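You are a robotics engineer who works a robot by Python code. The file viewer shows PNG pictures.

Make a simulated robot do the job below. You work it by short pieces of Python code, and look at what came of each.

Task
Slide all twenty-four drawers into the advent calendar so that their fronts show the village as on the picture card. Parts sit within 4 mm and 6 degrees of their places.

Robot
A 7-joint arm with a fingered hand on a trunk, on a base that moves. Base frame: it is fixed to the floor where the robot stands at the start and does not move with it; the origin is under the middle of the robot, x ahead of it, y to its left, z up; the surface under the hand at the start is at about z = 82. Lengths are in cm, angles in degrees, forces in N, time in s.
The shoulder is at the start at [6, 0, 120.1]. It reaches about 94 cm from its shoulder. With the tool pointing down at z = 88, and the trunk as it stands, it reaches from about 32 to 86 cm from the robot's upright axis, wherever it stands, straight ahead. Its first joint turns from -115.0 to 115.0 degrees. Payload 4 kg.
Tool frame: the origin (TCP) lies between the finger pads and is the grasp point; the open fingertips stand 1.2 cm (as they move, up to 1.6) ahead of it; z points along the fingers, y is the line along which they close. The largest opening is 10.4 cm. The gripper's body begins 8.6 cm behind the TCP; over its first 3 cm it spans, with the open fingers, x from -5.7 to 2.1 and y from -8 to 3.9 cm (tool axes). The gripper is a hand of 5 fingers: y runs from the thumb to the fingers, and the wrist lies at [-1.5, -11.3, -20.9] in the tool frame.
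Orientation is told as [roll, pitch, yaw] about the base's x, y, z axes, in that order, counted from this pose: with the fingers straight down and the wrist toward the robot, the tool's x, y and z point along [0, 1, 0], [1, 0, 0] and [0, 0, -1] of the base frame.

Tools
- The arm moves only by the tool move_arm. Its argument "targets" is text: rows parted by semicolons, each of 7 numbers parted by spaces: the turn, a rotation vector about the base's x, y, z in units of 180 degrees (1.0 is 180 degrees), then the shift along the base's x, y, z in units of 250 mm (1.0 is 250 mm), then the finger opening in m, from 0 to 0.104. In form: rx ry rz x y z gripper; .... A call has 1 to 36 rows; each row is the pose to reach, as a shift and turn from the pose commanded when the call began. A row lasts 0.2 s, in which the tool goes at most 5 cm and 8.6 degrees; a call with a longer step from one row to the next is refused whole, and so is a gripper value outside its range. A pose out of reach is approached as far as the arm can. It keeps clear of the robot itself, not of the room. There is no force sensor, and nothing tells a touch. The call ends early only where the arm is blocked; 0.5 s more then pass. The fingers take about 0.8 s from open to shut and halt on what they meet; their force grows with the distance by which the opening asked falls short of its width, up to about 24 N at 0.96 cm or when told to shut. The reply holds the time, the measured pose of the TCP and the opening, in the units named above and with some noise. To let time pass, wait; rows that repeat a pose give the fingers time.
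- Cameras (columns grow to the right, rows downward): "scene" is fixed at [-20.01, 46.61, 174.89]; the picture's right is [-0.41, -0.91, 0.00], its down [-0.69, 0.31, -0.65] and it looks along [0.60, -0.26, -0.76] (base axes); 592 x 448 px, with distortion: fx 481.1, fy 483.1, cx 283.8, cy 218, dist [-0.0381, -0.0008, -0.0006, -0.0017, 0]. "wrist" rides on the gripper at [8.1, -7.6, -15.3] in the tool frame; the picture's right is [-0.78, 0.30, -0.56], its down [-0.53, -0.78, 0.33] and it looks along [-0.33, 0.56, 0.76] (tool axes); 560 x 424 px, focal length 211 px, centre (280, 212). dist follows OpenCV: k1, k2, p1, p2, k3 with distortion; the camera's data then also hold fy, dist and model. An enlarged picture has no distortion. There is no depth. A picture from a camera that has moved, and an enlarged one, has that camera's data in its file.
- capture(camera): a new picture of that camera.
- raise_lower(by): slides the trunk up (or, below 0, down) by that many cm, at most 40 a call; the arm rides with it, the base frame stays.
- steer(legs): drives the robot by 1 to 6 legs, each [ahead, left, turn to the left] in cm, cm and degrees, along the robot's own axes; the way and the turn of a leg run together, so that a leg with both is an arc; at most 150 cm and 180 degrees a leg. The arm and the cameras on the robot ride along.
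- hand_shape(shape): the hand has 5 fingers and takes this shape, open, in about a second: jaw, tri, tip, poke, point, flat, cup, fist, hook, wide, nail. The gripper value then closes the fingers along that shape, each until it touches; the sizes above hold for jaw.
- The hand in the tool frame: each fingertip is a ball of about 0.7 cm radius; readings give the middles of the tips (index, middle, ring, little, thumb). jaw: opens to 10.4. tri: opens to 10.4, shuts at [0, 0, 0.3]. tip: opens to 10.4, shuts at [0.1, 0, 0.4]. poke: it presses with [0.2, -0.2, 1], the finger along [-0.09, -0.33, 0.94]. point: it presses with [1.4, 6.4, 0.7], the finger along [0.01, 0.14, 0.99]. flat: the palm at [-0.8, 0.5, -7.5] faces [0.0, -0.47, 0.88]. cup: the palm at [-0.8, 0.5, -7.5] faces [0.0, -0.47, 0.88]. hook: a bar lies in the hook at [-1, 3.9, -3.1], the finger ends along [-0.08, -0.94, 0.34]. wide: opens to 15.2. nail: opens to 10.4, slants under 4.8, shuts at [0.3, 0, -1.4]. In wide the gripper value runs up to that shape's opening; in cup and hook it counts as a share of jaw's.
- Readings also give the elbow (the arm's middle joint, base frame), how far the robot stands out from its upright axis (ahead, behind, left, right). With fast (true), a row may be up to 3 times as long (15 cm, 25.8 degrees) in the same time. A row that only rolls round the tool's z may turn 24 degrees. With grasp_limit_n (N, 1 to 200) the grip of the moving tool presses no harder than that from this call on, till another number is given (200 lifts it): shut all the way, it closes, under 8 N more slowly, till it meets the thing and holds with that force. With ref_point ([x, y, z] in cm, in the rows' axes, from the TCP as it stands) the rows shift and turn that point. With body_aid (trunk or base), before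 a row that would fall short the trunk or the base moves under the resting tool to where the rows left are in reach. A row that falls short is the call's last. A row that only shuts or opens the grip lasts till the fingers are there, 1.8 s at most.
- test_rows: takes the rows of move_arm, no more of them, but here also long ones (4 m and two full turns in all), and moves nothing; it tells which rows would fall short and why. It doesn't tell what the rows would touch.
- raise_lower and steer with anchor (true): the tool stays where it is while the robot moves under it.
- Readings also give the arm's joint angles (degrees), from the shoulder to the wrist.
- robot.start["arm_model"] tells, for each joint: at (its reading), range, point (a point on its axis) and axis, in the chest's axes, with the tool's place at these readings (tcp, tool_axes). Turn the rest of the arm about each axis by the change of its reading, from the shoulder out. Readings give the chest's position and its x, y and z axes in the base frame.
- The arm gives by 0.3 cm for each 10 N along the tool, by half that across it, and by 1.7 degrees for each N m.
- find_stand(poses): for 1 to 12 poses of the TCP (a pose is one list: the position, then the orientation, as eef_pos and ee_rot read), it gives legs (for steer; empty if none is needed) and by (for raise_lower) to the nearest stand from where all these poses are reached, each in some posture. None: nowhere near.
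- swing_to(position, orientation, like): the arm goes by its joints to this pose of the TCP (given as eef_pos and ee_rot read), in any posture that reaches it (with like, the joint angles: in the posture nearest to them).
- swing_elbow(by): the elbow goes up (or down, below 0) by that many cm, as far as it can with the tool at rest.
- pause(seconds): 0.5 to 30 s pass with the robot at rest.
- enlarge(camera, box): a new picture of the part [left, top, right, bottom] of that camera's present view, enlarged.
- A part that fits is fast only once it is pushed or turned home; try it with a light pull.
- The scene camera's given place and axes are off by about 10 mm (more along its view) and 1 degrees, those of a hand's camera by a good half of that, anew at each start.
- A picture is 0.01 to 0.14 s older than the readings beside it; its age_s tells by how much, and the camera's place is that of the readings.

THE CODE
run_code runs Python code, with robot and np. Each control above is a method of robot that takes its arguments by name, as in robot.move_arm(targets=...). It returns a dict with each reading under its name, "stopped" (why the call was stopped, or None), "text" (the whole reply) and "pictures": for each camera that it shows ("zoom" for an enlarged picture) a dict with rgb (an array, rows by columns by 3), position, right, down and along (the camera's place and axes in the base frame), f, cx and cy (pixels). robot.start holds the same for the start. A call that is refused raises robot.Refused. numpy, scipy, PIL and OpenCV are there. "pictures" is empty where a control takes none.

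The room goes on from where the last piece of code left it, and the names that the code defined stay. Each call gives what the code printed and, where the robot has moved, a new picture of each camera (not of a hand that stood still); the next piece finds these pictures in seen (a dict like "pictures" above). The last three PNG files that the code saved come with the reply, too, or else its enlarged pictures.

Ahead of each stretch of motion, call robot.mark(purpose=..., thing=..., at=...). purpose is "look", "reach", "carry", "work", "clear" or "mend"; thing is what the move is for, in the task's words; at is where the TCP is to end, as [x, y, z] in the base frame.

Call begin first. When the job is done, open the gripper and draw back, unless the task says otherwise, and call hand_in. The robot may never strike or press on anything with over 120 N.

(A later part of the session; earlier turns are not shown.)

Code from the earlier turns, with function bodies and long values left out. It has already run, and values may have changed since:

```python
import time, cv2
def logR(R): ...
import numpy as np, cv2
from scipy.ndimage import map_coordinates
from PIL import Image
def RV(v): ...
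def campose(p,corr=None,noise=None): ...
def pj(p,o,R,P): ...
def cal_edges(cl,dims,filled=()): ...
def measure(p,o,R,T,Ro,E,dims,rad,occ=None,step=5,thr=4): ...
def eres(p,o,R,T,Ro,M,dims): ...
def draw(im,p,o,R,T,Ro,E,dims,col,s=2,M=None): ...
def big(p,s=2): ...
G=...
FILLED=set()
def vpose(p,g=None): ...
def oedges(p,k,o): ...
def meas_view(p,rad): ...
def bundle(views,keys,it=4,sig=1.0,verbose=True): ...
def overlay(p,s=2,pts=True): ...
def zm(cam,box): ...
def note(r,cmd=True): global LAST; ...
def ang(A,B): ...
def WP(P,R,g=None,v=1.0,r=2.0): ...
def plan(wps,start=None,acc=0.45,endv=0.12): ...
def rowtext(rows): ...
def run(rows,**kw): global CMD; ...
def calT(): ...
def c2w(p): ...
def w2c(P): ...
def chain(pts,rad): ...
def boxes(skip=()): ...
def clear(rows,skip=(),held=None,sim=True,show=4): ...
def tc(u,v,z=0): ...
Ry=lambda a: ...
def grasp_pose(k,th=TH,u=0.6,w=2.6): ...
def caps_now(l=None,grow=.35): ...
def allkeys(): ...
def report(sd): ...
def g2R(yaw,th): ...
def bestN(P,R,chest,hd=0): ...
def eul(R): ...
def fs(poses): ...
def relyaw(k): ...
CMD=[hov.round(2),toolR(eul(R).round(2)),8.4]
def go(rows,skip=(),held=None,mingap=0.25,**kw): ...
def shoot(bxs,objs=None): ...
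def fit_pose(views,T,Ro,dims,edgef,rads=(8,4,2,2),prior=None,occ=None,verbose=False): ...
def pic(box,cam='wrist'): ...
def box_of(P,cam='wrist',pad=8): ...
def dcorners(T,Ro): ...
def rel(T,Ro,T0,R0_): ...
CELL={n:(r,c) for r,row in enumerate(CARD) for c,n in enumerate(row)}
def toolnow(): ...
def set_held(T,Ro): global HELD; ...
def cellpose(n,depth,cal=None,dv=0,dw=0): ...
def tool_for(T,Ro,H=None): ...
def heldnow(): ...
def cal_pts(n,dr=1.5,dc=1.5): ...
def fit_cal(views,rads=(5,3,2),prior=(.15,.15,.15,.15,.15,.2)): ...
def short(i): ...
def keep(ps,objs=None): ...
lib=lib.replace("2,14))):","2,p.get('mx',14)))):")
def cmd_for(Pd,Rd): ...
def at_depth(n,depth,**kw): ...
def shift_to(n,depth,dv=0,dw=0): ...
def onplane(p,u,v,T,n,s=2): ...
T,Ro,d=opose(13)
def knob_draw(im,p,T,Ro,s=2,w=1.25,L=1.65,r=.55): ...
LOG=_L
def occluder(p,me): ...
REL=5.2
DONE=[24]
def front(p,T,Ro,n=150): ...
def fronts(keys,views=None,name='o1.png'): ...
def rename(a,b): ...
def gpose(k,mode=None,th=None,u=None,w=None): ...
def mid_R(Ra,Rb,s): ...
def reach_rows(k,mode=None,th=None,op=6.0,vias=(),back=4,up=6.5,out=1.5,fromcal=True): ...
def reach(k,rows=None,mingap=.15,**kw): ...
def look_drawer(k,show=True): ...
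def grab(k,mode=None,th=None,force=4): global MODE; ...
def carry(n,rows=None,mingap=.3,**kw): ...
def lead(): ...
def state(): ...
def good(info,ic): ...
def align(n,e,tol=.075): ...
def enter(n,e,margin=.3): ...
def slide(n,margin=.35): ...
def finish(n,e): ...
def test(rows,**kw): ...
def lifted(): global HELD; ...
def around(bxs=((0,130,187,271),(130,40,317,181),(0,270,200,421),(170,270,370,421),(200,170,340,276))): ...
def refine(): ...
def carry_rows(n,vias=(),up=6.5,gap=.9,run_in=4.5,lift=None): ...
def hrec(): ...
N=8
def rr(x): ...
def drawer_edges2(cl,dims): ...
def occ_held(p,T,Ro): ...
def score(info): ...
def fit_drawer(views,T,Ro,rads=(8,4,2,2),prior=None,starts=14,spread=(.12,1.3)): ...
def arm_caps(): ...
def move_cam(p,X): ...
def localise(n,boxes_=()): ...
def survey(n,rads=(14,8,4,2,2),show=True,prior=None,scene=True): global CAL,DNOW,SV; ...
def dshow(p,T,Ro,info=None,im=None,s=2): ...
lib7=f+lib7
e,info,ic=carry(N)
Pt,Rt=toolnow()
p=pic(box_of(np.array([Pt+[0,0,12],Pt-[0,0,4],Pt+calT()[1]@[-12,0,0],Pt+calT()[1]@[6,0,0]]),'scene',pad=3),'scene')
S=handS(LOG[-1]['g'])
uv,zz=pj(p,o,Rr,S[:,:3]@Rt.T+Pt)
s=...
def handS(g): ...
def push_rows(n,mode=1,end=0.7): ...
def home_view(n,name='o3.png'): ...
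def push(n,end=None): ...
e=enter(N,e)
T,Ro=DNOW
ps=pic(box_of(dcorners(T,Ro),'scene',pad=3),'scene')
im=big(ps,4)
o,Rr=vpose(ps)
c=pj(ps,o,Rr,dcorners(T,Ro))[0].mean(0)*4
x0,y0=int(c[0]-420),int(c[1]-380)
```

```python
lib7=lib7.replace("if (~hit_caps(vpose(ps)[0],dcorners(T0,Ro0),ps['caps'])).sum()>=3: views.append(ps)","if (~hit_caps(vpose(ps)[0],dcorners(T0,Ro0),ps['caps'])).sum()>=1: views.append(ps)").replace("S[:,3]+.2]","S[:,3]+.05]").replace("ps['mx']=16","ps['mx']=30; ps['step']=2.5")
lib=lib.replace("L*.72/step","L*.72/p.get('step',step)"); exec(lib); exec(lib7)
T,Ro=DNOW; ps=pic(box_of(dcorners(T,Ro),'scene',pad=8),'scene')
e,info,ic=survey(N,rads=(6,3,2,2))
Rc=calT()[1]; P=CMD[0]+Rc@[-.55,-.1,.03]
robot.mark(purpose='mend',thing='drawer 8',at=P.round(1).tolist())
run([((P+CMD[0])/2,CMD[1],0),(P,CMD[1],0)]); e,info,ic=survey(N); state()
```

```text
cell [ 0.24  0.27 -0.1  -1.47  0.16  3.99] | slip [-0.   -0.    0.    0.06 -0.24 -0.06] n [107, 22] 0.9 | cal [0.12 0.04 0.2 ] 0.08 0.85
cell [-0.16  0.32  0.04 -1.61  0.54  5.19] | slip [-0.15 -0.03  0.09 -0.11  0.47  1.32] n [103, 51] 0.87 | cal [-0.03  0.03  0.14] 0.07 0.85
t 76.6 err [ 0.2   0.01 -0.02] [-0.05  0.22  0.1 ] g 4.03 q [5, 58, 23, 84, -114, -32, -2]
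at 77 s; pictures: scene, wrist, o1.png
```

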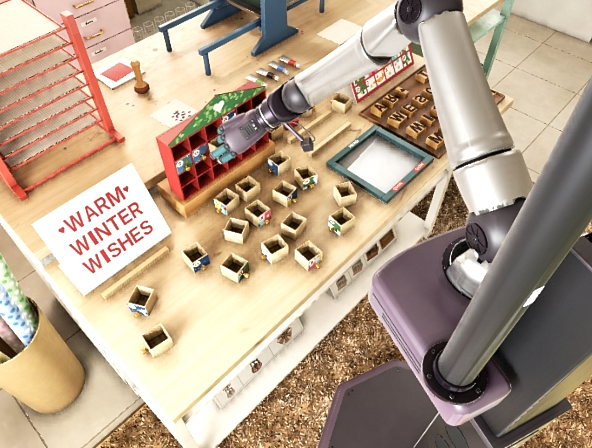

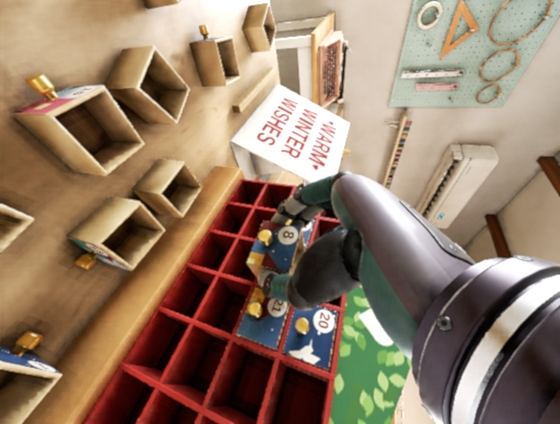

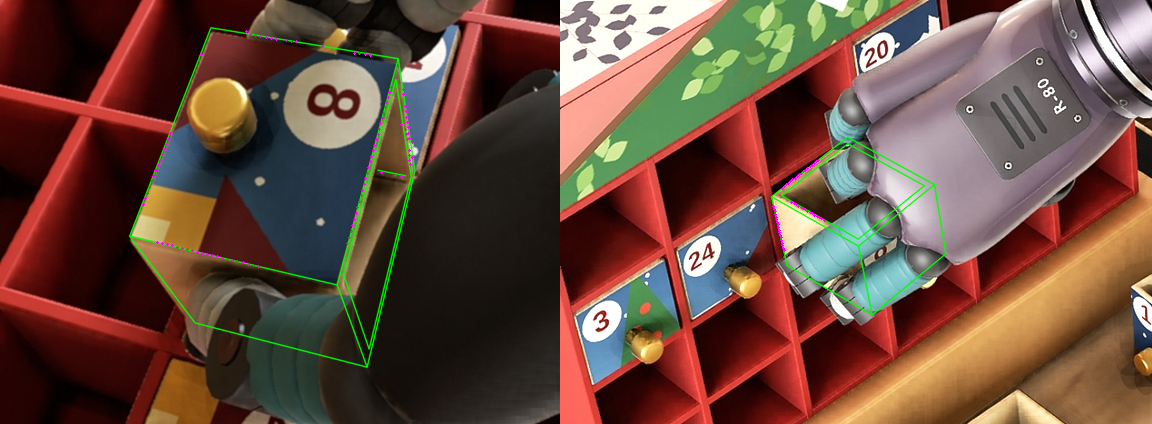

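```python
Pa,Ra=at_depth(N,-.75); Pb,Rb=at_depth(N,-.35)
run([((Pa+CMD[0])/2,mid_R(CMD[1],Ra,.5),0),(Pa,Ra,0),(Pb,Rb,0)]); e,info,ic=survey(N); state()
```

```text
cell [-0.44 -0.11 -0.01  0.23 -0.34 -0.58] | slip [ 0.    0.   -0.01  0.1  -0.21 -0.36] n [115, 44] 0.84 | cal [-0.08  0.04  0.21] 0.08 0.89
t 77.7 err [-0.03 -0.09  0.02] [ 0.12 -0.06 -0.01] g 4.07 q [8, 59, 28, 88, -106, -26, -8]
at 78 s; pictures: scene, wrist, o1.png
```

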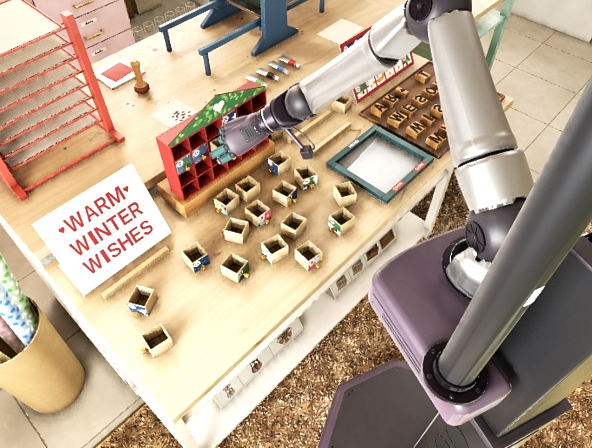

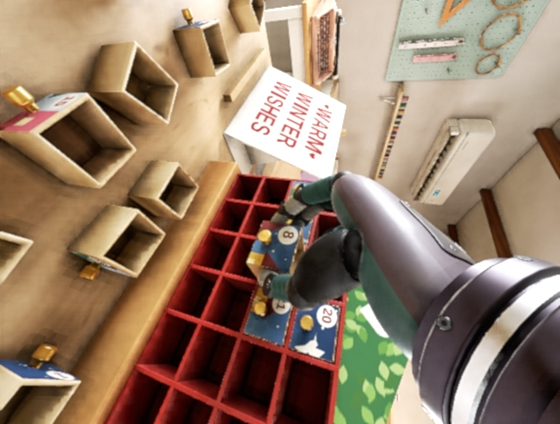

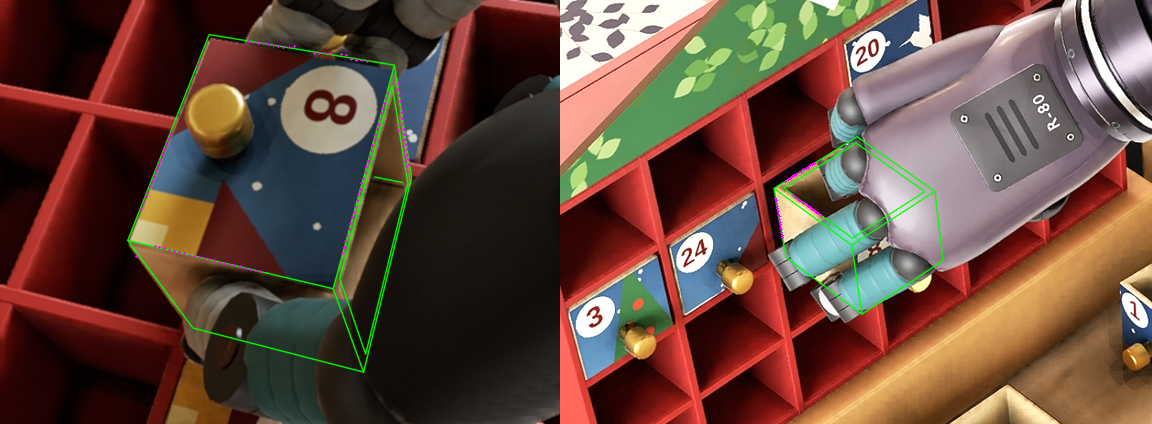

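```python
robot.mark(purpose='carry',thing='drawer 8',at=tool_for(*cellpose(N,1.8))[0].round(1).tolist())
run([(shift_to(N,-.17,dv=-.02),CMD[1],0)]); e,info,ic=survey(N,rads=(6,3,2,2))
def enter(n,e,gain=.7):
    dv,dw=e[1]*(1-gain),e[2]*(1-gain)
    rows=[(shift_to(n,d,dv,dw),CMD[1],0) for d in ([-.3] if e[0]<-.55 else [])+([-.08] if e[0]<-.25 else [])+[.15,.5]]
    run(rows); e,info,ic=survey(n,rads=(10,5,3,2)); assert good(info,ic)
    assert e[0]>.27 and np.abs(e[3:]).max()<3 and np.abs(e[1:3]).max()<.2,'did not enter'
    return e
assert np.abs(e[1:3]).max()<.08
e=enter(N,e)
```

```text
cell [-0.15  0.04  0.06  0.22 -0.53 -0.62] | slip [ 0.01  0.    0.   -0.01 -0.11 -0.08] n [106, 44] 0.9 | cal [0.03 0.07 0.12] 0.1 0.9
cell [ 0.59 -0.07 -0.06  0.81 -0.17 -2.33] | slip [ 0.12  0.07 -0.08  0.55  0.25 -1.73] n [105, 16] 0.95 | cal [-0.04  0.11  0.02] 0.04 0.88
at 79 s; pictures: scene, wrist, o1.png
```

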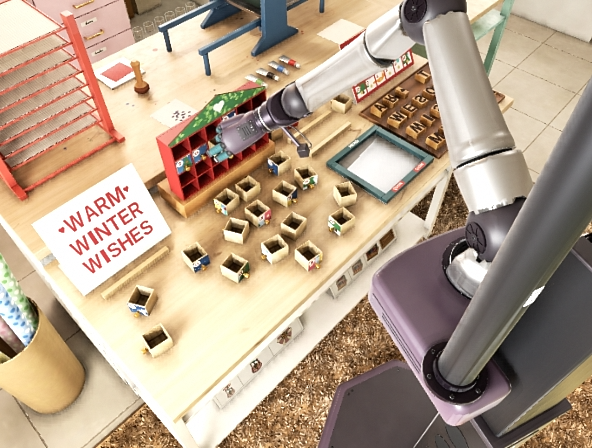

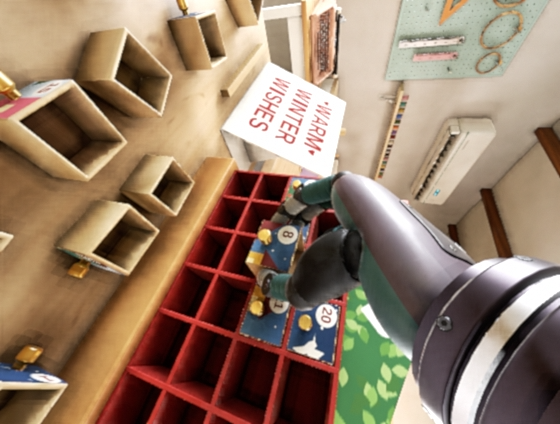

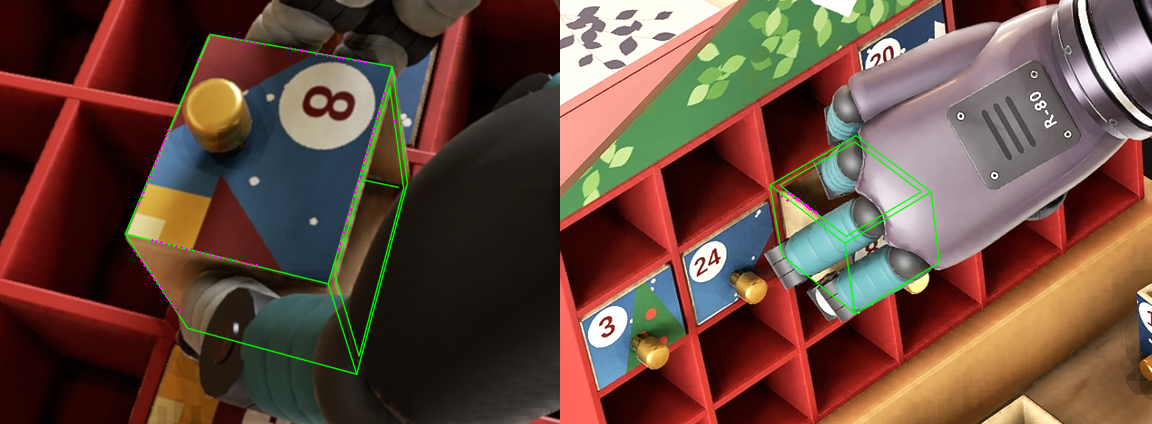

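```python
def slide(n,margin=.3):
    d=G['dd']; dep=min(d[1]-lead()-.72-margin,2.3); gp=np.array([1.5,0,d[2]/2]); Tt,Rt=cellpose(n,dep,dw=-.03)
    run(plan([WP(CMD[0]+(Tt+Rt@gp)-(DNOW[0]+DNOW[1]@gp),CMD[1],0,v=.16)],endv=.07))
    e,info,ic=survey(n,rads=(8,4,3,2),prior=(.5,.1,.1,.7,2,2)); assert e[0]>dep-.4 and np.abs(e[3:]).max()<4,'did not slide in'
    return e
print(lead()); e=slide(N); clear(push_rows(N,2,.78)); push(N)
p=pic(box_of(cal_pts(N,1.5,1.5),'scene',pad=3),'scene'); Image.fromarray(big(p,1)).save('o2.png')
```

```text
1.8306866334104308
cell [ 1.91 -0.1  -0.02  0.49 -0.43 -2.42] | slip [-0.    0.   -0.   -0.26 -0.18 -0.07] n [97, 4] 0.92 | cal [-0.04 -0.06  0.07] 0.14 0.87
9 rows; gaps [('cal', 0.1, 8, [-1, 3, 0]), ('knob13', 0.4, 0, [0, -3, 0]), ('knob11', 0.6, 0, [1, 3, 0]), ('knob03', 0.8, 8, [-3, 0, -4])] margin 55 err 0.0 [0, 59, 12, 79, -103, -38, -3]
9 rows; gaps [('cal', 0.1, 8, [-1, 3, 0]), ('knob13', 0.4, 0, [0, -3, 0]), ('knob11', 0.6, 0, [1, 3, 0]), ('knob03', 0.8, 8, [-3, 0, -4])] margin 55 err 0.0 [0, 59, 12, 79, -103, -38, -3]
home: cal [ 0.01 -0.03  0.05] 0.86 tips [[-2.15, 0.21, 1.25], [-0.89, 0.44, 2.59], [-1.88, -6.45, 1.86]]
t 82.9 err [-0.12  0.31  0.1 ] [ 0.42 -0.07  0.49] g 5.24 q [7, 60, 23, 81, -111, -33, -2]
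at 83 s; pictures: scene, wrist, o1.png, o3.png, o2.png
```

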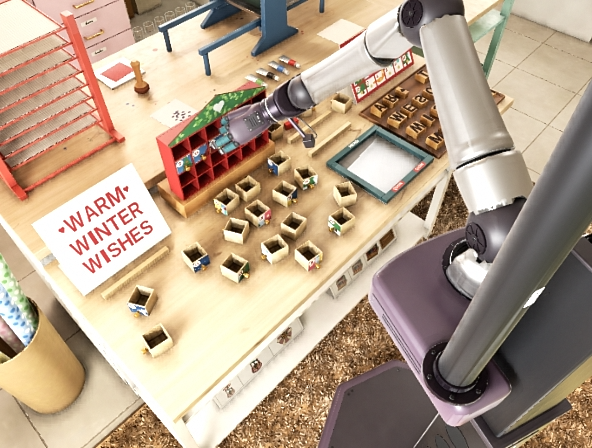

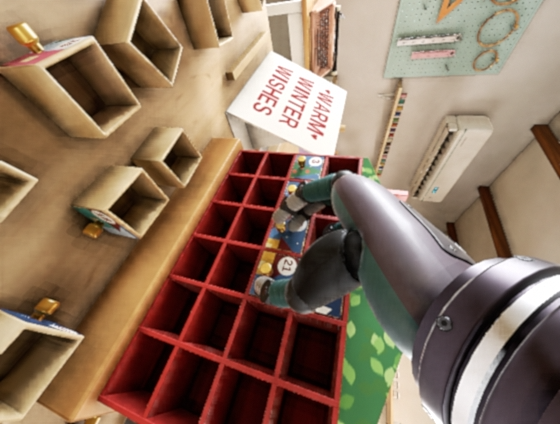

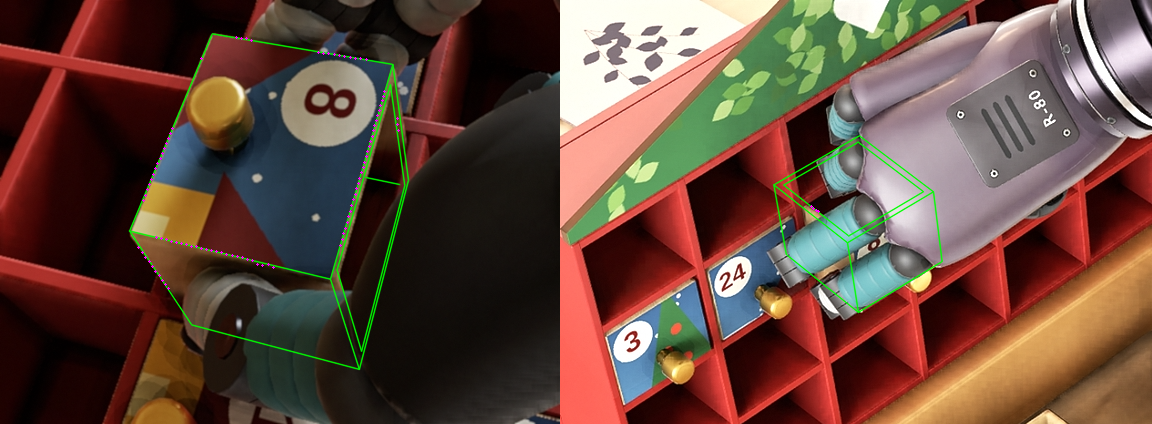

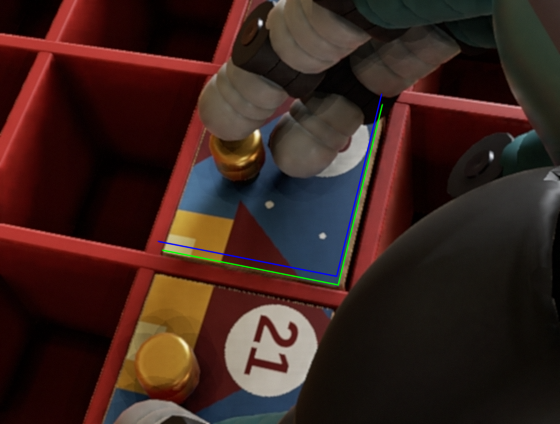

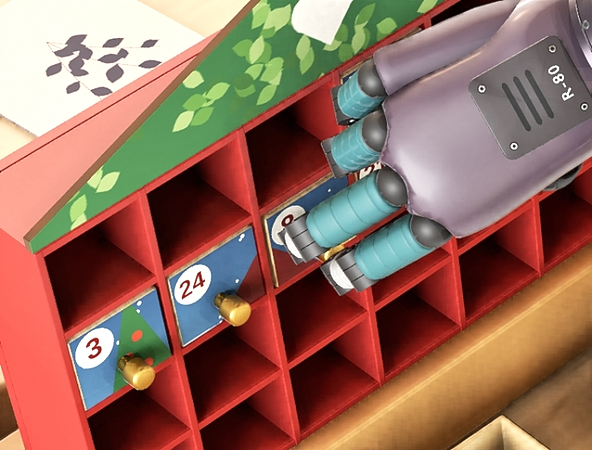

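```python
def cellpics(ns,s=3,name='o1.png',cols=4):
    ims=[]; d=G['dd']
    for n in ns:
        T,Ro=cellpose(n,d[1],dw=-.1); p=pic(box_of(cal_pts(n,.5,.5),'scene',pad=3),'scene'); o,R=vpose(p); im=big(p,s)
        for du,col in ((0,(0,255,0)),(-.4,(0,255,255))):
            for seg in ([[du,d[0]/2,d[2]-.8],[du,d[0]/2,d[2]],[du,d[0]/2-.8,d[2]]],[[du,-d[0]/2,.8],[du,-d[0]/2,0],[du,-d[0]/2+.8,0]],[[du,d[0]/2,.8],[du,d[0]/2,0],[du,d[0]/2-.8,0]]):
                uv,_=pj(p,o,R,np.array(seg)@Ro.T+T); cv2.polylines(im,[(((uv+.5)*s-.5)*16).astype(np.int32)],False,col,1,cv2.LINE_AA,4)
        c=(pj(p,o,R,(T+Ro@[0,0,d[2]/2])[None])[0][0]*s).astype(int); h=int(62*s); ims.append(cv2.getRectSubPix(im,(2*h,int(2.3*h)),(float(c[0]),float(c[1]))))
    while len(ims)%cols: ims.append(ims[0]*0)
    Image.fromarray(np.vstack([np.hstack(ims[i:i+cols]) for i in range(0,len(ims),cols)])).save(name)
cellpics([3,24,8],cols=3)
```

```text
at 83 s; pictures: o1.png
```

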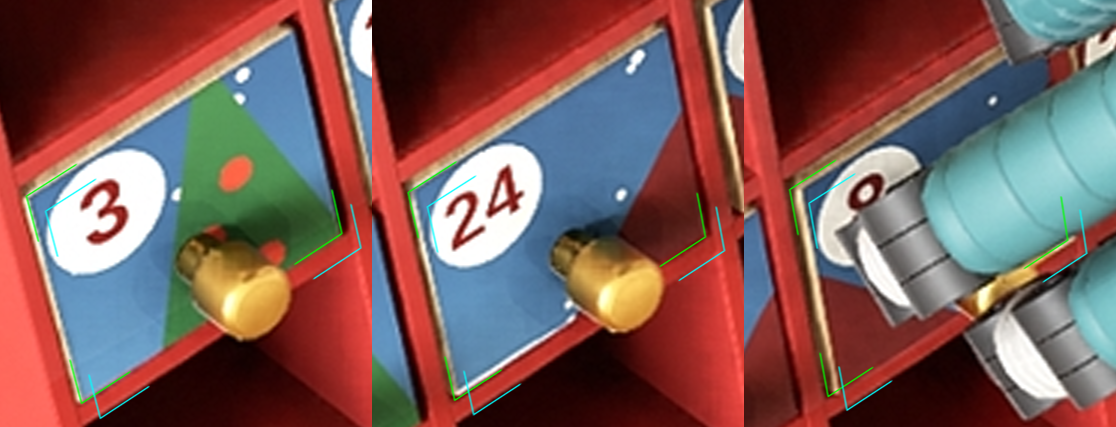

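```python
def align(n,e):
    for it in range(4):
        rot=np.abs(e[3:]); okrot=rot[0]<.7 and rot[1]<2 and rot[2]<2; lat=max(abs(e[1]),abs(e[2]))
        if okrot and lat<(.09 if e[0]<-.3 else .075): return e
        if okrot and e[0]<-.28:
            rows=[(shift_to(n,-.42 if e[0]<-.7 and lat>.2 else -.18),CMD[1],0)]
            if rows[0][0] is not None and np.linalg.norm(rows[0][0]-CMD[0])>.45: rows=[((rows[0][0]+CMD[0])/2,CMD[1],0)]+rows
        else:
            d0=min(e[0],-.62); f=(lambda d:(shift_to(n,d),CMD[1])) if okrot else (lambda d:at_depth(n,d)); Pa,Ra=f(d0); Pb,Rb=f(d0+.42 if d0<-.7 else -.25)
            rows=([((Pa+CMD[0])/2,mid_R(CMD[1],Ra,.5),0)] if ang(Ra,CMD[1])>2.5 else [])+[(Pa,Ra,0),(Pb,Rb,0)]
        run(rows); e,info,ic=survey(n,rads=(8,4,2,2)); assert good(info,ic)
    raise RuntimeError('not lined up')
def good(info,ic): return info['inl']>.6 and info['n']>50 and ic['inl']>.6
BIAS={1:np.array([0,0,0,0,.2,0.]),2:np.zeros(6)}
def fetch(n,force=8,rk={},ck={},mode=None):
    reach(n,mode=mode,**rk); state(); grab(n,mode=mode,force=force); lifted(); e,info,ic=carry(n,**ck); state(); assert good(info,ic); return e
N=17; e=fetch(N)
```

```text
14 rows; gaps [('table', 0.6, 13, [1, 4, 0]), ('knob12', 0.8, 0, [-1, 3, 0]), (17, 0.8, 12, [0, -4, 0]), (4, 1.2, 13, [0, -4, -5])] margin 40 err 0.0 [-69, 82, 6, 56, 93, -54, -112]
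t 86.6 err [-0.07 -0.1   0.05] [ 0.09  0.05 -0.15] g 5.88 q [-72, 82, 1, 55, 99, -51, -112]
drawer 17 against model [-0.06  0.13  0.09  0.15 -0.33  0.13] n 112 inl 0.95 med 0.23 sd [0.05, 0.03, 0.01, 0.21, 0.21, 0.28]
grasp offset [-0.15 -0.02  0.03]
closed 3.89 [ 0.31  0.14  0.   -0.48  0.73  1.12] n 64 inl 0.95 med 0.05 sd [0.08, 0.07, 0.02, 0.44, 0.38, 1.53] tips [[0.26, 2.24, 1.48], [1.49, 2.24, 2.76], [0.71, -3.11, 2.04]]
13 rows; gaps [('cal', 0.9, 12, [-1, -2, 5]), ('gable', 0.9, 12, [-4, -2, 2]), ('gable2', 0.9, 12, [-4, -2, 2]), ('table', 1.5, 0, [-1, 3, 5])] margin 41 err 0.0 [5, 52, 30, 90, -108, -24, -2]
cell [-1.31 -0.33  0.13  0.1   0.04 -1.36] | slip [-0.31 -0.34  0.09  0.1  -0.35 -1.34] n [85, 46] 0.89 | cal [-0.02  0.03  0.13] 0.07 0.83
t 92.0 err [-0.17  0.11  0.03] [-0.04  0.38 -0.03] g 3.92 q [7, 52, 33, 93, -107, -22, -5]
at 92 s; pictures: scene, wrist, o2.png, o1.png
```

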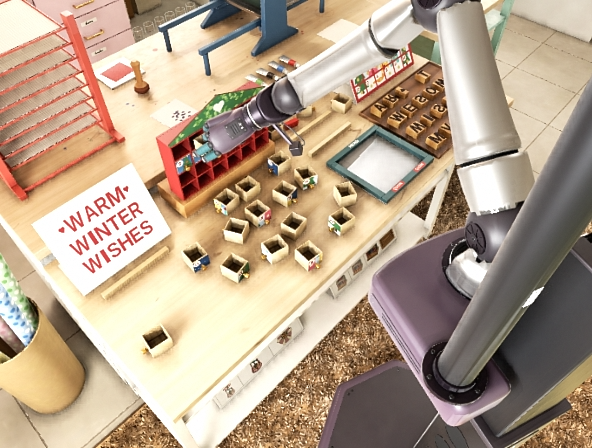

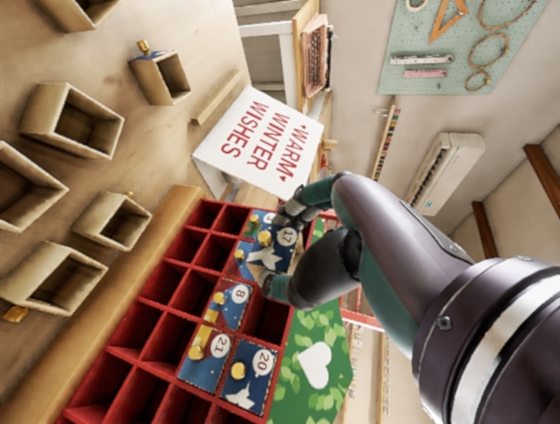

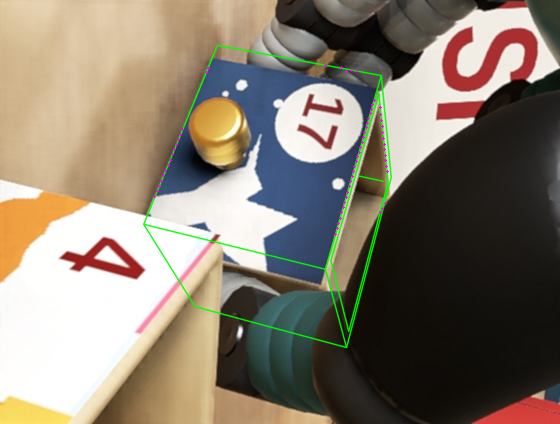

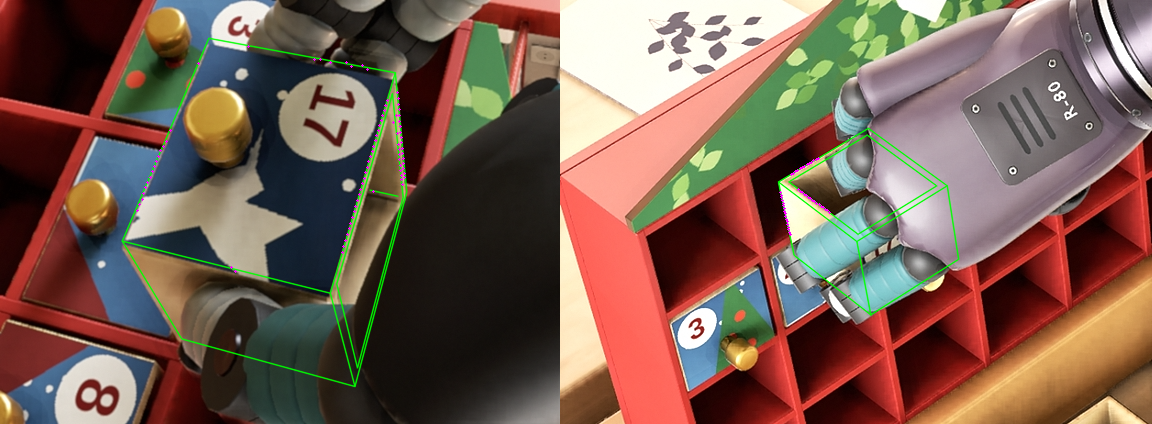

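```python
p,qs,info,ic,ps=SV
def tips_in(T,Ro):
    Pt,Rt=toolnow(); return (LOG[-1]['ft'][[0,1,4]]@Rt.T+Pt-T)@Ro
print(tips_in(*DNOW))
a=dshow(p,*DNOW,info)
T1,Ro1,i1=fit_drawer([p,ps],DNOW[0]+DNOW[1]@[.25,.15,-.05],DNOW[1],starts=40,spread=(.2,1.5)); print(rel(T1,Ro1,*DNOW),score(i1),score(info),tips_in(T1,Ro1))
Image.fromarray(np.hstack([a[:,200:900],dshow(p,T1,Ro1,i1)[:,200:900]])).save('o1.png')
```

```text
[[ 0.52  2.59  1.38]
 [ 1.75  2.62  2.65]
 [ 1.09 -2.75  1.94]]
[ 0.02 -0.04  0.03 -0.06  2.36 -0.42] 115.82163793901407 101.81481876206131 [[ 0.42  2.63  1.37]
 [ 1.6   2.67  2.69]
 [ 1.01 -2.7   1.95]]
at 92 s; pictures: o1.png
```

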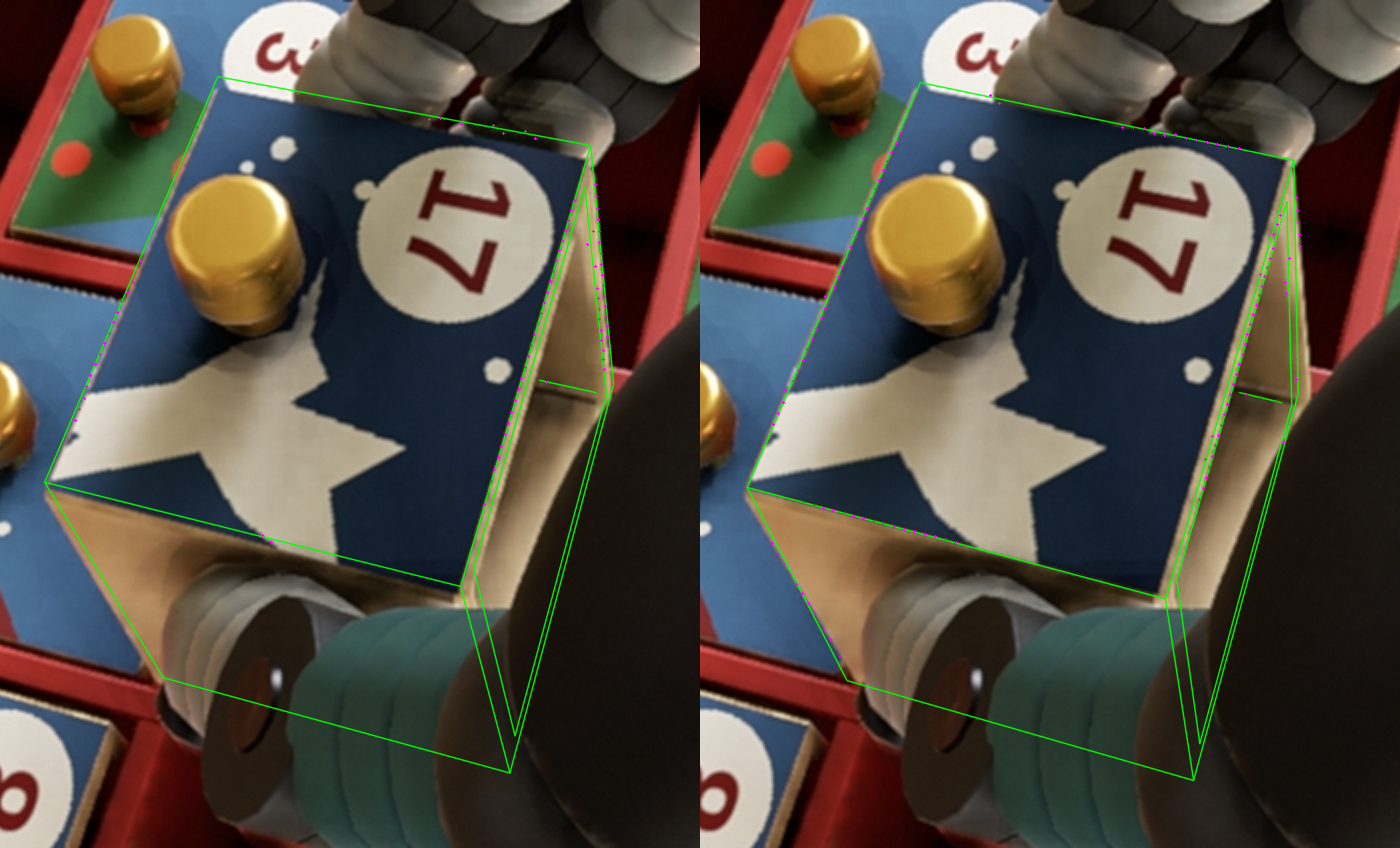

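```python
lib=lib.replace("occ=None,step=5,thr=4):","occ=None,step=5,thr=4,raw=False):").replace("    pk=np.zeros_like(G);","    if raw: return dict(A=As,n=Ns,m=uv,G=G,s=s,kind=Ks,ei=Ei)\n    pk=np.zeros_like(G);"); exec(lib); open('lib.py','w').write(lib)
lib8=r'''
def cem(views,T,Ro,prior,about,rad=16,seed=0):
    d=G['dd']; c=np.array([1.,0,2]); Js=[];Fs=[]; rg=np.random.default_rng(seed)
    def pose(x): R1=Ro@RV(x[3:]); return T+Ro@(c+x[:3])-R1@c,R1
    for p in views:
        o,R=vpose(p); M=measure(p,o,R,T,Ro,drawer_edges2((o-T)@Ro,d),d,rad,occ_held(p,T,Ro),raw=True)
        if M is None: continue
        Js.append(np.array([eres(p,o,R,*pose(np.eye(6)[j]*1e-3),M,d)/1e-3 for j in range(6)]).T); g=np.maximum(M['G'],0); s=M['s']
        pk=np.zeros_like(g); pk[:,1:-1]=np.where((g[:,1:-1]>=g[:,:-2])&(g[:,1:-1]>g[:,2:]),np.log1p(g[:,1:-1]/4),0)
        Fs.append(pk*(1 if p['cam']=='wrist' else .6))
    J=np.concatenate(Js); PK=np.concatenate(Fs); idx=np.arange(len(J))[None]
    x0=np.r_[(about[0]+about[1]@c-T-Ro@c)@Ro,np.degrees(logR(Ro.T@about[1]))]
    def smooth(sg):
        F=np.zeros_like(PK); k=int(3*sg/.5)
        for j in range(-k,k+1): F=np.maximum(F,np.roll(PK,j,1)*np.exp(-.5*(j*.5/sg)**2))
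        return F
    def sc(X,F): return F[idx,np.clip(np.rint((X@J.T-s[0])/.5).astype(int),0,len(s)-1)].sum(1)-1.5*(((X-x0)/prior)**2).sum(1)
    X=x0+rg.normal(size=(12000,6))*prior; Hs=np.linalg.cholesky(np.linalg.inv(J.T@J/len(J)+np.diag(1/prior**2)))
    for sg,keepn,px in [(2.5,500,1.0),(1.8,300,.8),(1.4,200,.6),(1.1,100,.45),(.9,60,.3),(.9,30,.2),(.9,10,.1)]:
        v=sc(X,smooth(sg)); E=X[np.argsort(-v)[:keepn]]; X=np.r_[E,E[rg.integers(0,keepn,6000)]+rg.normal(size=(6000,6))@Hs.T*px*rg.uniform(.3,1.5,(6000,1))]
    v=sc(X,smooth(.9)); return pose(X[v.argmax()])+(v.max(),)
def fit_drawer(views,T,Ro,rads=None,prior=None,**kw):
    prior=np.array([.2,.2,.2,1.5,2,2.5] if prior is None else prior,float); d=G['dd']; best=None
    for seed in (0,1):
        T1,R1,v=cem(views,T,Ro,prior,(T,Ro),seed=seed); T1,R1,v=cem(views,T1,R1,prior,(T,Ro),seed=seed+5)
        if best is None or v>best[2]: best=(T1,R1,v)
    return fit_pose(views,best[0],best[1],d,lambda p,cl:drawer_edges2(cl,d),rads=(2,1.5),prior=prior*2,occ=occ_held,about=(T,Ro))
'''
open('lib8.py','w').write(lib8); exec(lib8)
t0=time.time(); T1,Ro1,i1=fit_drawer([p,ps],*DNOW); print(rel(T1,Ro1,*DNOW),score(i1),tips_in(T1,Ro1),time.time()-t0)
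T2,Ro2,i2=fit_drawer([p],*DNOW); print(rel(T2,Ro2,*DNOW),score(i2))
b=dshow(ps,T1,Ro1,i1,s=4); c=pj(ps,*vpose(ps),dcorners(T1,Ro1))[0].mean(0)*4
Image.fromarray(np.hstack([dshow(p,T1,Ro1,i1)[:,200:900],b[int(c[1])-424:int(c[1])+424,int(c[0])-400:int(c[0])+200]])).save('o1.png')
```

```text
[-0.02 -0.05  0.05 -0.24  0.85  0.65] 113.87961015020784 [[ 0.55  2.63  1.35]
 [ 1.76  2.64  2.64]
 [ 1.05 -2.71  1.9 ]] 2.2309343814849854
[ 0.06 -0.06  0.04 -0.09 -0.03 -1.65] 88.75894253241998
at 92 s; pictures: o1.png
```

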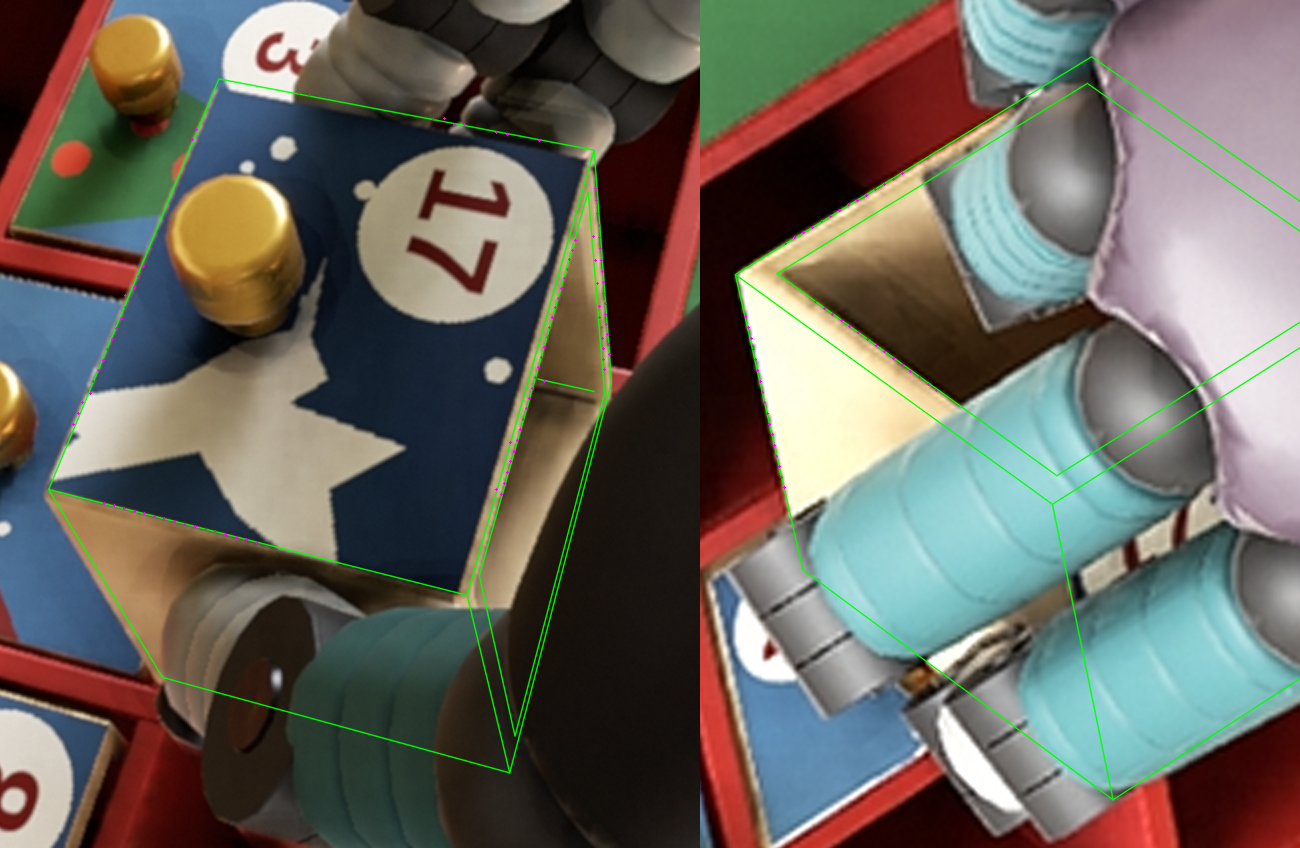

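```python
import matplotlib; matplotlib.use('Agg'); import matplotlib.pyplot as plt
pp=pic(box_of(dcorners(T2,Ro2),pad=2)); 
for k in ('position','right','down','along'): pp[k]=p[k]
o,Rr=vpose(pp); d=G['dd']; fig,ax=plt.subplots(1,4,figsize=(15,4)); s=np.linspace(-.3,.3,61)
def prof(f):
    P=np.array([[f(a,t) for a in s] for t in np.linspace(0,1,12)]); uv,_=pj(pp,o,Rr,P.reshape(-1,3)@Ro2.T+T2)
    return np.stack([map_coordinates(pp['rgb'][:,:,c].astype(float),[uv[:,1],uv[:,0]],order=3) for c in range(3)],-1).reshape(12,61,3).mean(0)
for a,(nm,f) in zip(ax,[('left',lambda a,t:[0,d[0]/2+a,.15+.5*t]),('right',lambda a,t:[0,-d[0]/2-a,.4+1.0*t]),('bottom',lambda a,t:[0,-.1-.8*t,-a]),('top',lambda a,t:[0,.5-2*t,d[2]+a])]):
    y=prof(f); [a.plot(s,y[:,c],'rgb'[c]) for c in range(3)]; a.set_title(nm); a.grid()
plt.tight_layout(); plt.savefig('o1.png',dpi=80); plt.close(); Image.fromarray(dshow(pp,T2,Ro2)).save('o2.png')
```

```text
Traceback (most recent call last):
  File "code57", line 2, in <module>
    import matplotlib; matplotlib.use('Agg'); import matplotlib.pyplot as plt
    ^^^^^^^^^^^^^^^^^
ModuleNotFoundError: No module named 'matplotlib'
at 92 s; pictures: none, as the robot has not moved
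```

```python
pp=pic(box_of(dcorners(T2,Ro2),pad=2)); 
for k in ('position','right','down','along'): pp[k]=p[k]
o,Rr=vpose(pp); d=G['dd']; s=np.linspace(-.15,.15,21)
def prof(f):
    P=np.array([[f(a,t) for a in s] for t in np.linspace(0,1,12)]); uv,_=pj(pp,o,Rr,P.reshape(-1,3)@Ro2.T+T2)
    return np.stack([map_coordinates(pp['rgb'][:,:,c].astype(float),[uv[:,1],uv[:,0]],order=3) for c in range(3)],-1).reshape(12,len(s),3).mean(0)
print((s*100).round().astype(int))
for nm,f in [('left',lambda a,t:[0,d[0]/2+a,.1+.25*t]),('right',lambda a,t:[0,-d[0]/2-a,.4+1.0*t]),('bottom',lambda a,t:[0,.3-.8*t,-a]),('top',lambda a,t:[0,.5-2*t,d[2]+a])]:
    y=prof(f); print(nm); print(y.T.round().astype(int))
vv,ww=np.meshgrid(np.arange(d[0]/2+.3,-d[0]/2-.3,-1/200),np.arange(d[2]+.3,-.3,-1/200)); uv,_=pj(pp,o,Rr,np.c_[np.zeros(vv.size),vv.ravel(),ww.ravel()]@Ro2.T+T2); uv=uv.astype(np.float32).reshape(*vv.shape,2)
im=cv2.remap(pp['rgb'],uv[...,0],uv[...,1],cv2.INTER_CUBIC); im=(255*(im/255.)**.7).astype(np.uint8)
for x in (60,int(60+d[0]*200)): im[::6,x]=(0,255,0)
for y in (60,int(60+d[2]*200)): im[y,::6]=(0,255,0)
Image.fromarray(im).save('o1.png')
```

```text
[-15 -14 -12 -10  -9  -8  -6  -4  -3  -1   0   1   3   5   6   7   9  11  12  13  15]
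left
[[ 61  61  61  61  61  61  62  62  62  74 115 172 213 225 224 222 222 166 111  56   0]
 [ 89  89  89  89  89  88  88  88  85  92 126 177 213 222 220 218 218 164 110  55   0]
 [124 124 124 123 123 124 123 121 115 116 142 185 214 219 216 213 213 160 107  54   0]]
right
[[ 24  24  24  24  24  24  24  25  27  46  91 129 140 139 138 141 144 146 144 142 140]
 [ 37  36  37  37  37  37  37  37  34  43  75 103 108 104 103 105 108 110 108 105 103]
 [ 50  50  50  50  50  51  51  50  44  43  59  73  70  64  62  64  68  70  68  66  65]]
bottom
[[ 47  47  47  47  48  49  49  50  51  56  76 113 138 129 109 101 103 101  99 100 101]
 [ 70  70  71  71  72  73  74  74  73  72  81 104 118 103  80  72  73  71  68  69  71]
 [ 99 100 101 101 103 104 105 105 103  97  97 108 113  98  80  78  82  81  79  80  81]]
top
[[ 19  19  19  20  20  26  66 129 164 168 167 168 175 166 117  75  71  74  76  77  80]
 [ 30  30  30  30  29  29  60 114 144 145 143 144 152 145  98  57  53  56  58  59  61]
 [ 46  46  46  46  43  36  55  94 113 109 106 107 116 113  71  34  32  36  37  37  39]]
at 92 s; pictures: o1.png
```

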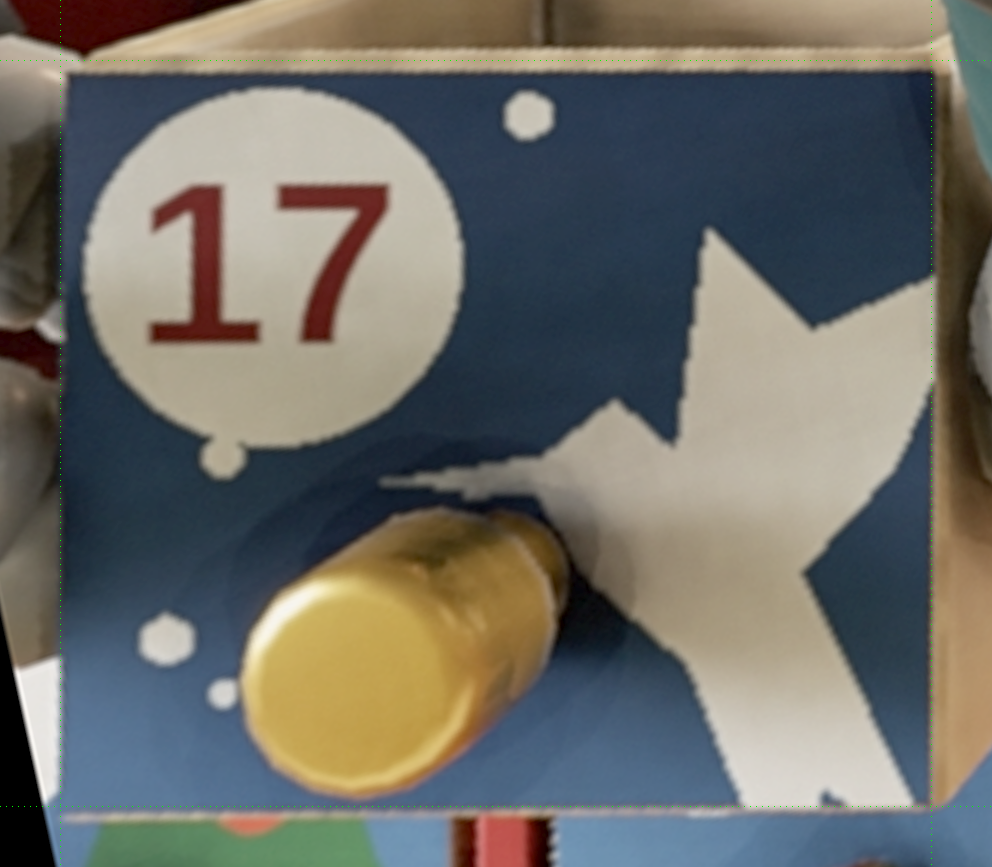

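```python
ims=[]
for n in (8,21,20):
    T,Ro=cellpose(n,d[1],dw=-.1); q=pic(box_of(cal_pts(n,.6,.6),pad=2))
    for k in ('position','right','down','along'): q[k]=p[k]
    o,Rr=vpose(q); s=np.arange(-.35,.35,.005); out=[]
    for nm,f in [('left',lambda a,t:[0,d[0]/2+a,.2+1.2*t]),('right',lambda a,t:[0,-d[0]/2-a,2.2+1.2*t]),('bottom',lambda a,t:[0,-1.1-.8*t,-a]),('top',lambda a,t:[0,-.2-1.5*t,d[2]+a])]:
        P=np.array([[f(a,t) for a in s] for t in np.linspace(0,1,25)]); uv,_=pj(q,o,Rr,P.reshape(-1,3)@Ro.T+T)
        y=np.stack([map_coordinates(q['rgb'][:,:,c].astype(float),[uv[:,1],uv[:,0]],order=3) for c in range(3)],-1).reshape(25,len(s),3).mean(0); g=np.linalg.norm(y[4:]-y[:-4],axis=1)
        out.append((nm,[(round(s[i+2],3),int(g[i])) for i in range(1,len(g)-1) if g[i]>g[i-1] and g[i]>=g[i+1] and g[i]>12]))
    print(n,[(a,[(float(x),y) for x,y in b]) for a,b in out])
    vv,ww=np.meshgrid(np.arange(d[0]/2+.5,-d[0]/2-.5,-1/90),np.arange(d[2]+.5,-.5,-1/90)); uv,_=pj(q,o,Rr,np.c_[np.zeros(vv.size),vv.ravel(),ww.ravel()]@Ro.T+T); uv=uv.astype(np.float32).reshape(*vv.shape,2)
    im=cv2.remap(q['rgb'],uv[...,0],uv[...,1],cv2.INTER_CUBIC); im=(255*(im/255.)**.7).astype(np.uint8)
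    for x in (45,int(45+d[0]*90)): im[::6,x]=(0,255,0)
    for y in (45,int(45+d[2]*90)): im[y,::6]=(0,255,0)
    ims.append(im)
Image.fromarray(np.hstack(ims)).save('o1.png')
```

```text
8 [('left', [(-0.07, 118), (-0.015, 146), (0.12, 35)]), ('right', [(0.035, 32), (0.065, 26), (0.115, 69), (0.155, 22)]), ('bottom', [(0.025, 66)]), ('top', [(-0.035, 52), (0.01, 19), (0.12, 63), (0.26, 29)])]
21 [('left', [(0.02, 53), (0.06, 38), (0.11, 26)]), ('right', [(-0.045, 49), (0.0, 88), (0.125, 26)]), ('bottom', [(0.025, 54)]), ('top', [(-0.02, 34), (0.03, 23), (0.135, 45), (0.26, 28)])]
20 [('left', [(0.0, 55), (0.04, 41), (0.065, 39), (0.12, 28)]), ('right', [(-0.03, 70), (0.1, 72)]), ('bottom', [(-0.07, 59), (-0.025, 75), (0.02, 29), (0.32, 28)]), ('top', [(0.02, 85), (0.055, 14), (0.085, 12), (0.13, 108), (0.255, 37)])]
at 92 s; pictures: o1.png
```

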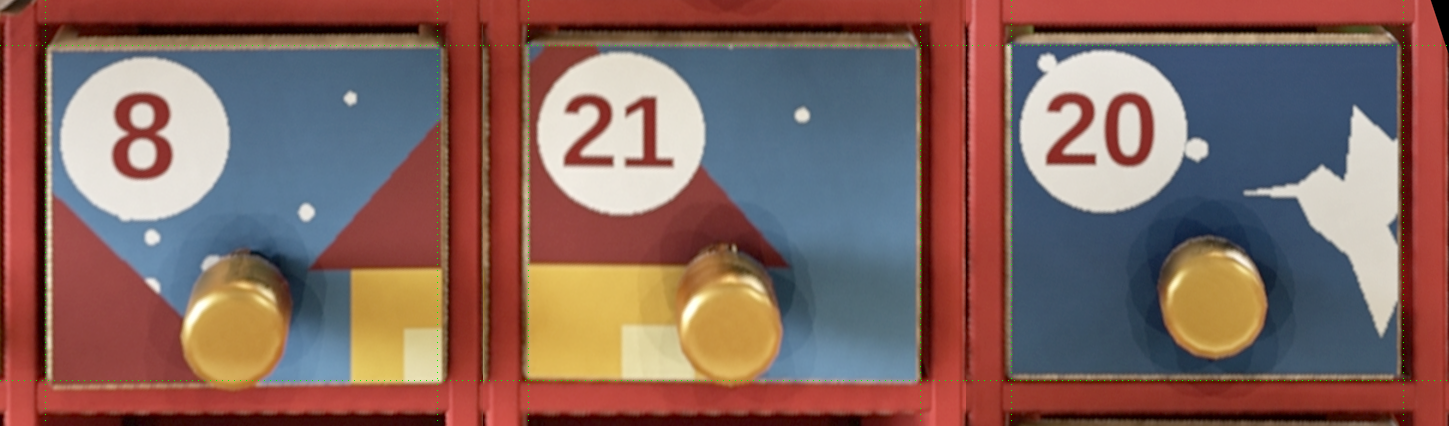

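```python
_de2=drawer_edges2
def drawer_edges2(cl,dims):
    E=_de2(cl,dims); W,D,H,t=dims
    if not(np.linalg.norm(cl)<35 and cl[2]<H+9 and cl[0]<-8): return E
    def sc(A,sv,sw):
        A=A.copy(); A[1,0]*=sv; A[2,2]=.5+(A[2,2]-.5)*sw; A[1,3]*=1.07; A[0,3]*=1.07; return A
    out=[]
    for A,B,n,kind in E:
        fr=A[0,1]==0 and B[0,1]==0 and A[0,3]==0
        sv,sw=(4.325/W,3.68/H) if fr else (4.40/W,3.77/H)
        out.append((sc(A,sv,sw),sc(B,sv,sw),n,'any' if fr else kind))
    return out
T1,Ro1,i1=fit_drawer([p,ps],*DNOW); print(rel(T1,Ro1,*DNOW),score(i1),tips_in(T1,Ro1))
T2,Ro2,i2=fit_drawer([p],*DNOW); print(rel(T2,Ro2,*DNOW),score(i2))
b=dshow(ps,T1,Ro1,i1,s=4); c=pj(ps,*vpose(ps),dcorners(T1,Ro1))[0].mean(0)*4
Image.fromarray(np.hstack([dshow(p,T1,Ro1,i1)[:,200:900],b[int(c[1])-424:int(c[1])+424,int(c[0])-400:int(c[0])+200]])).save('o1.png')
```

```text
[ 0.03 -0.05  0.01  0.03  0.77  0.21] 144.50348005789553 [[ 0.45  2.69  1.48]
 [ 1.67  2.72  2.77]
 [ 0.99 -2.65  2.06]]
[ 0.07 -0.04  0.01  0.11  0.49 -0.06] 116.97264476033142
at 92 s; pictures: o1.png
```

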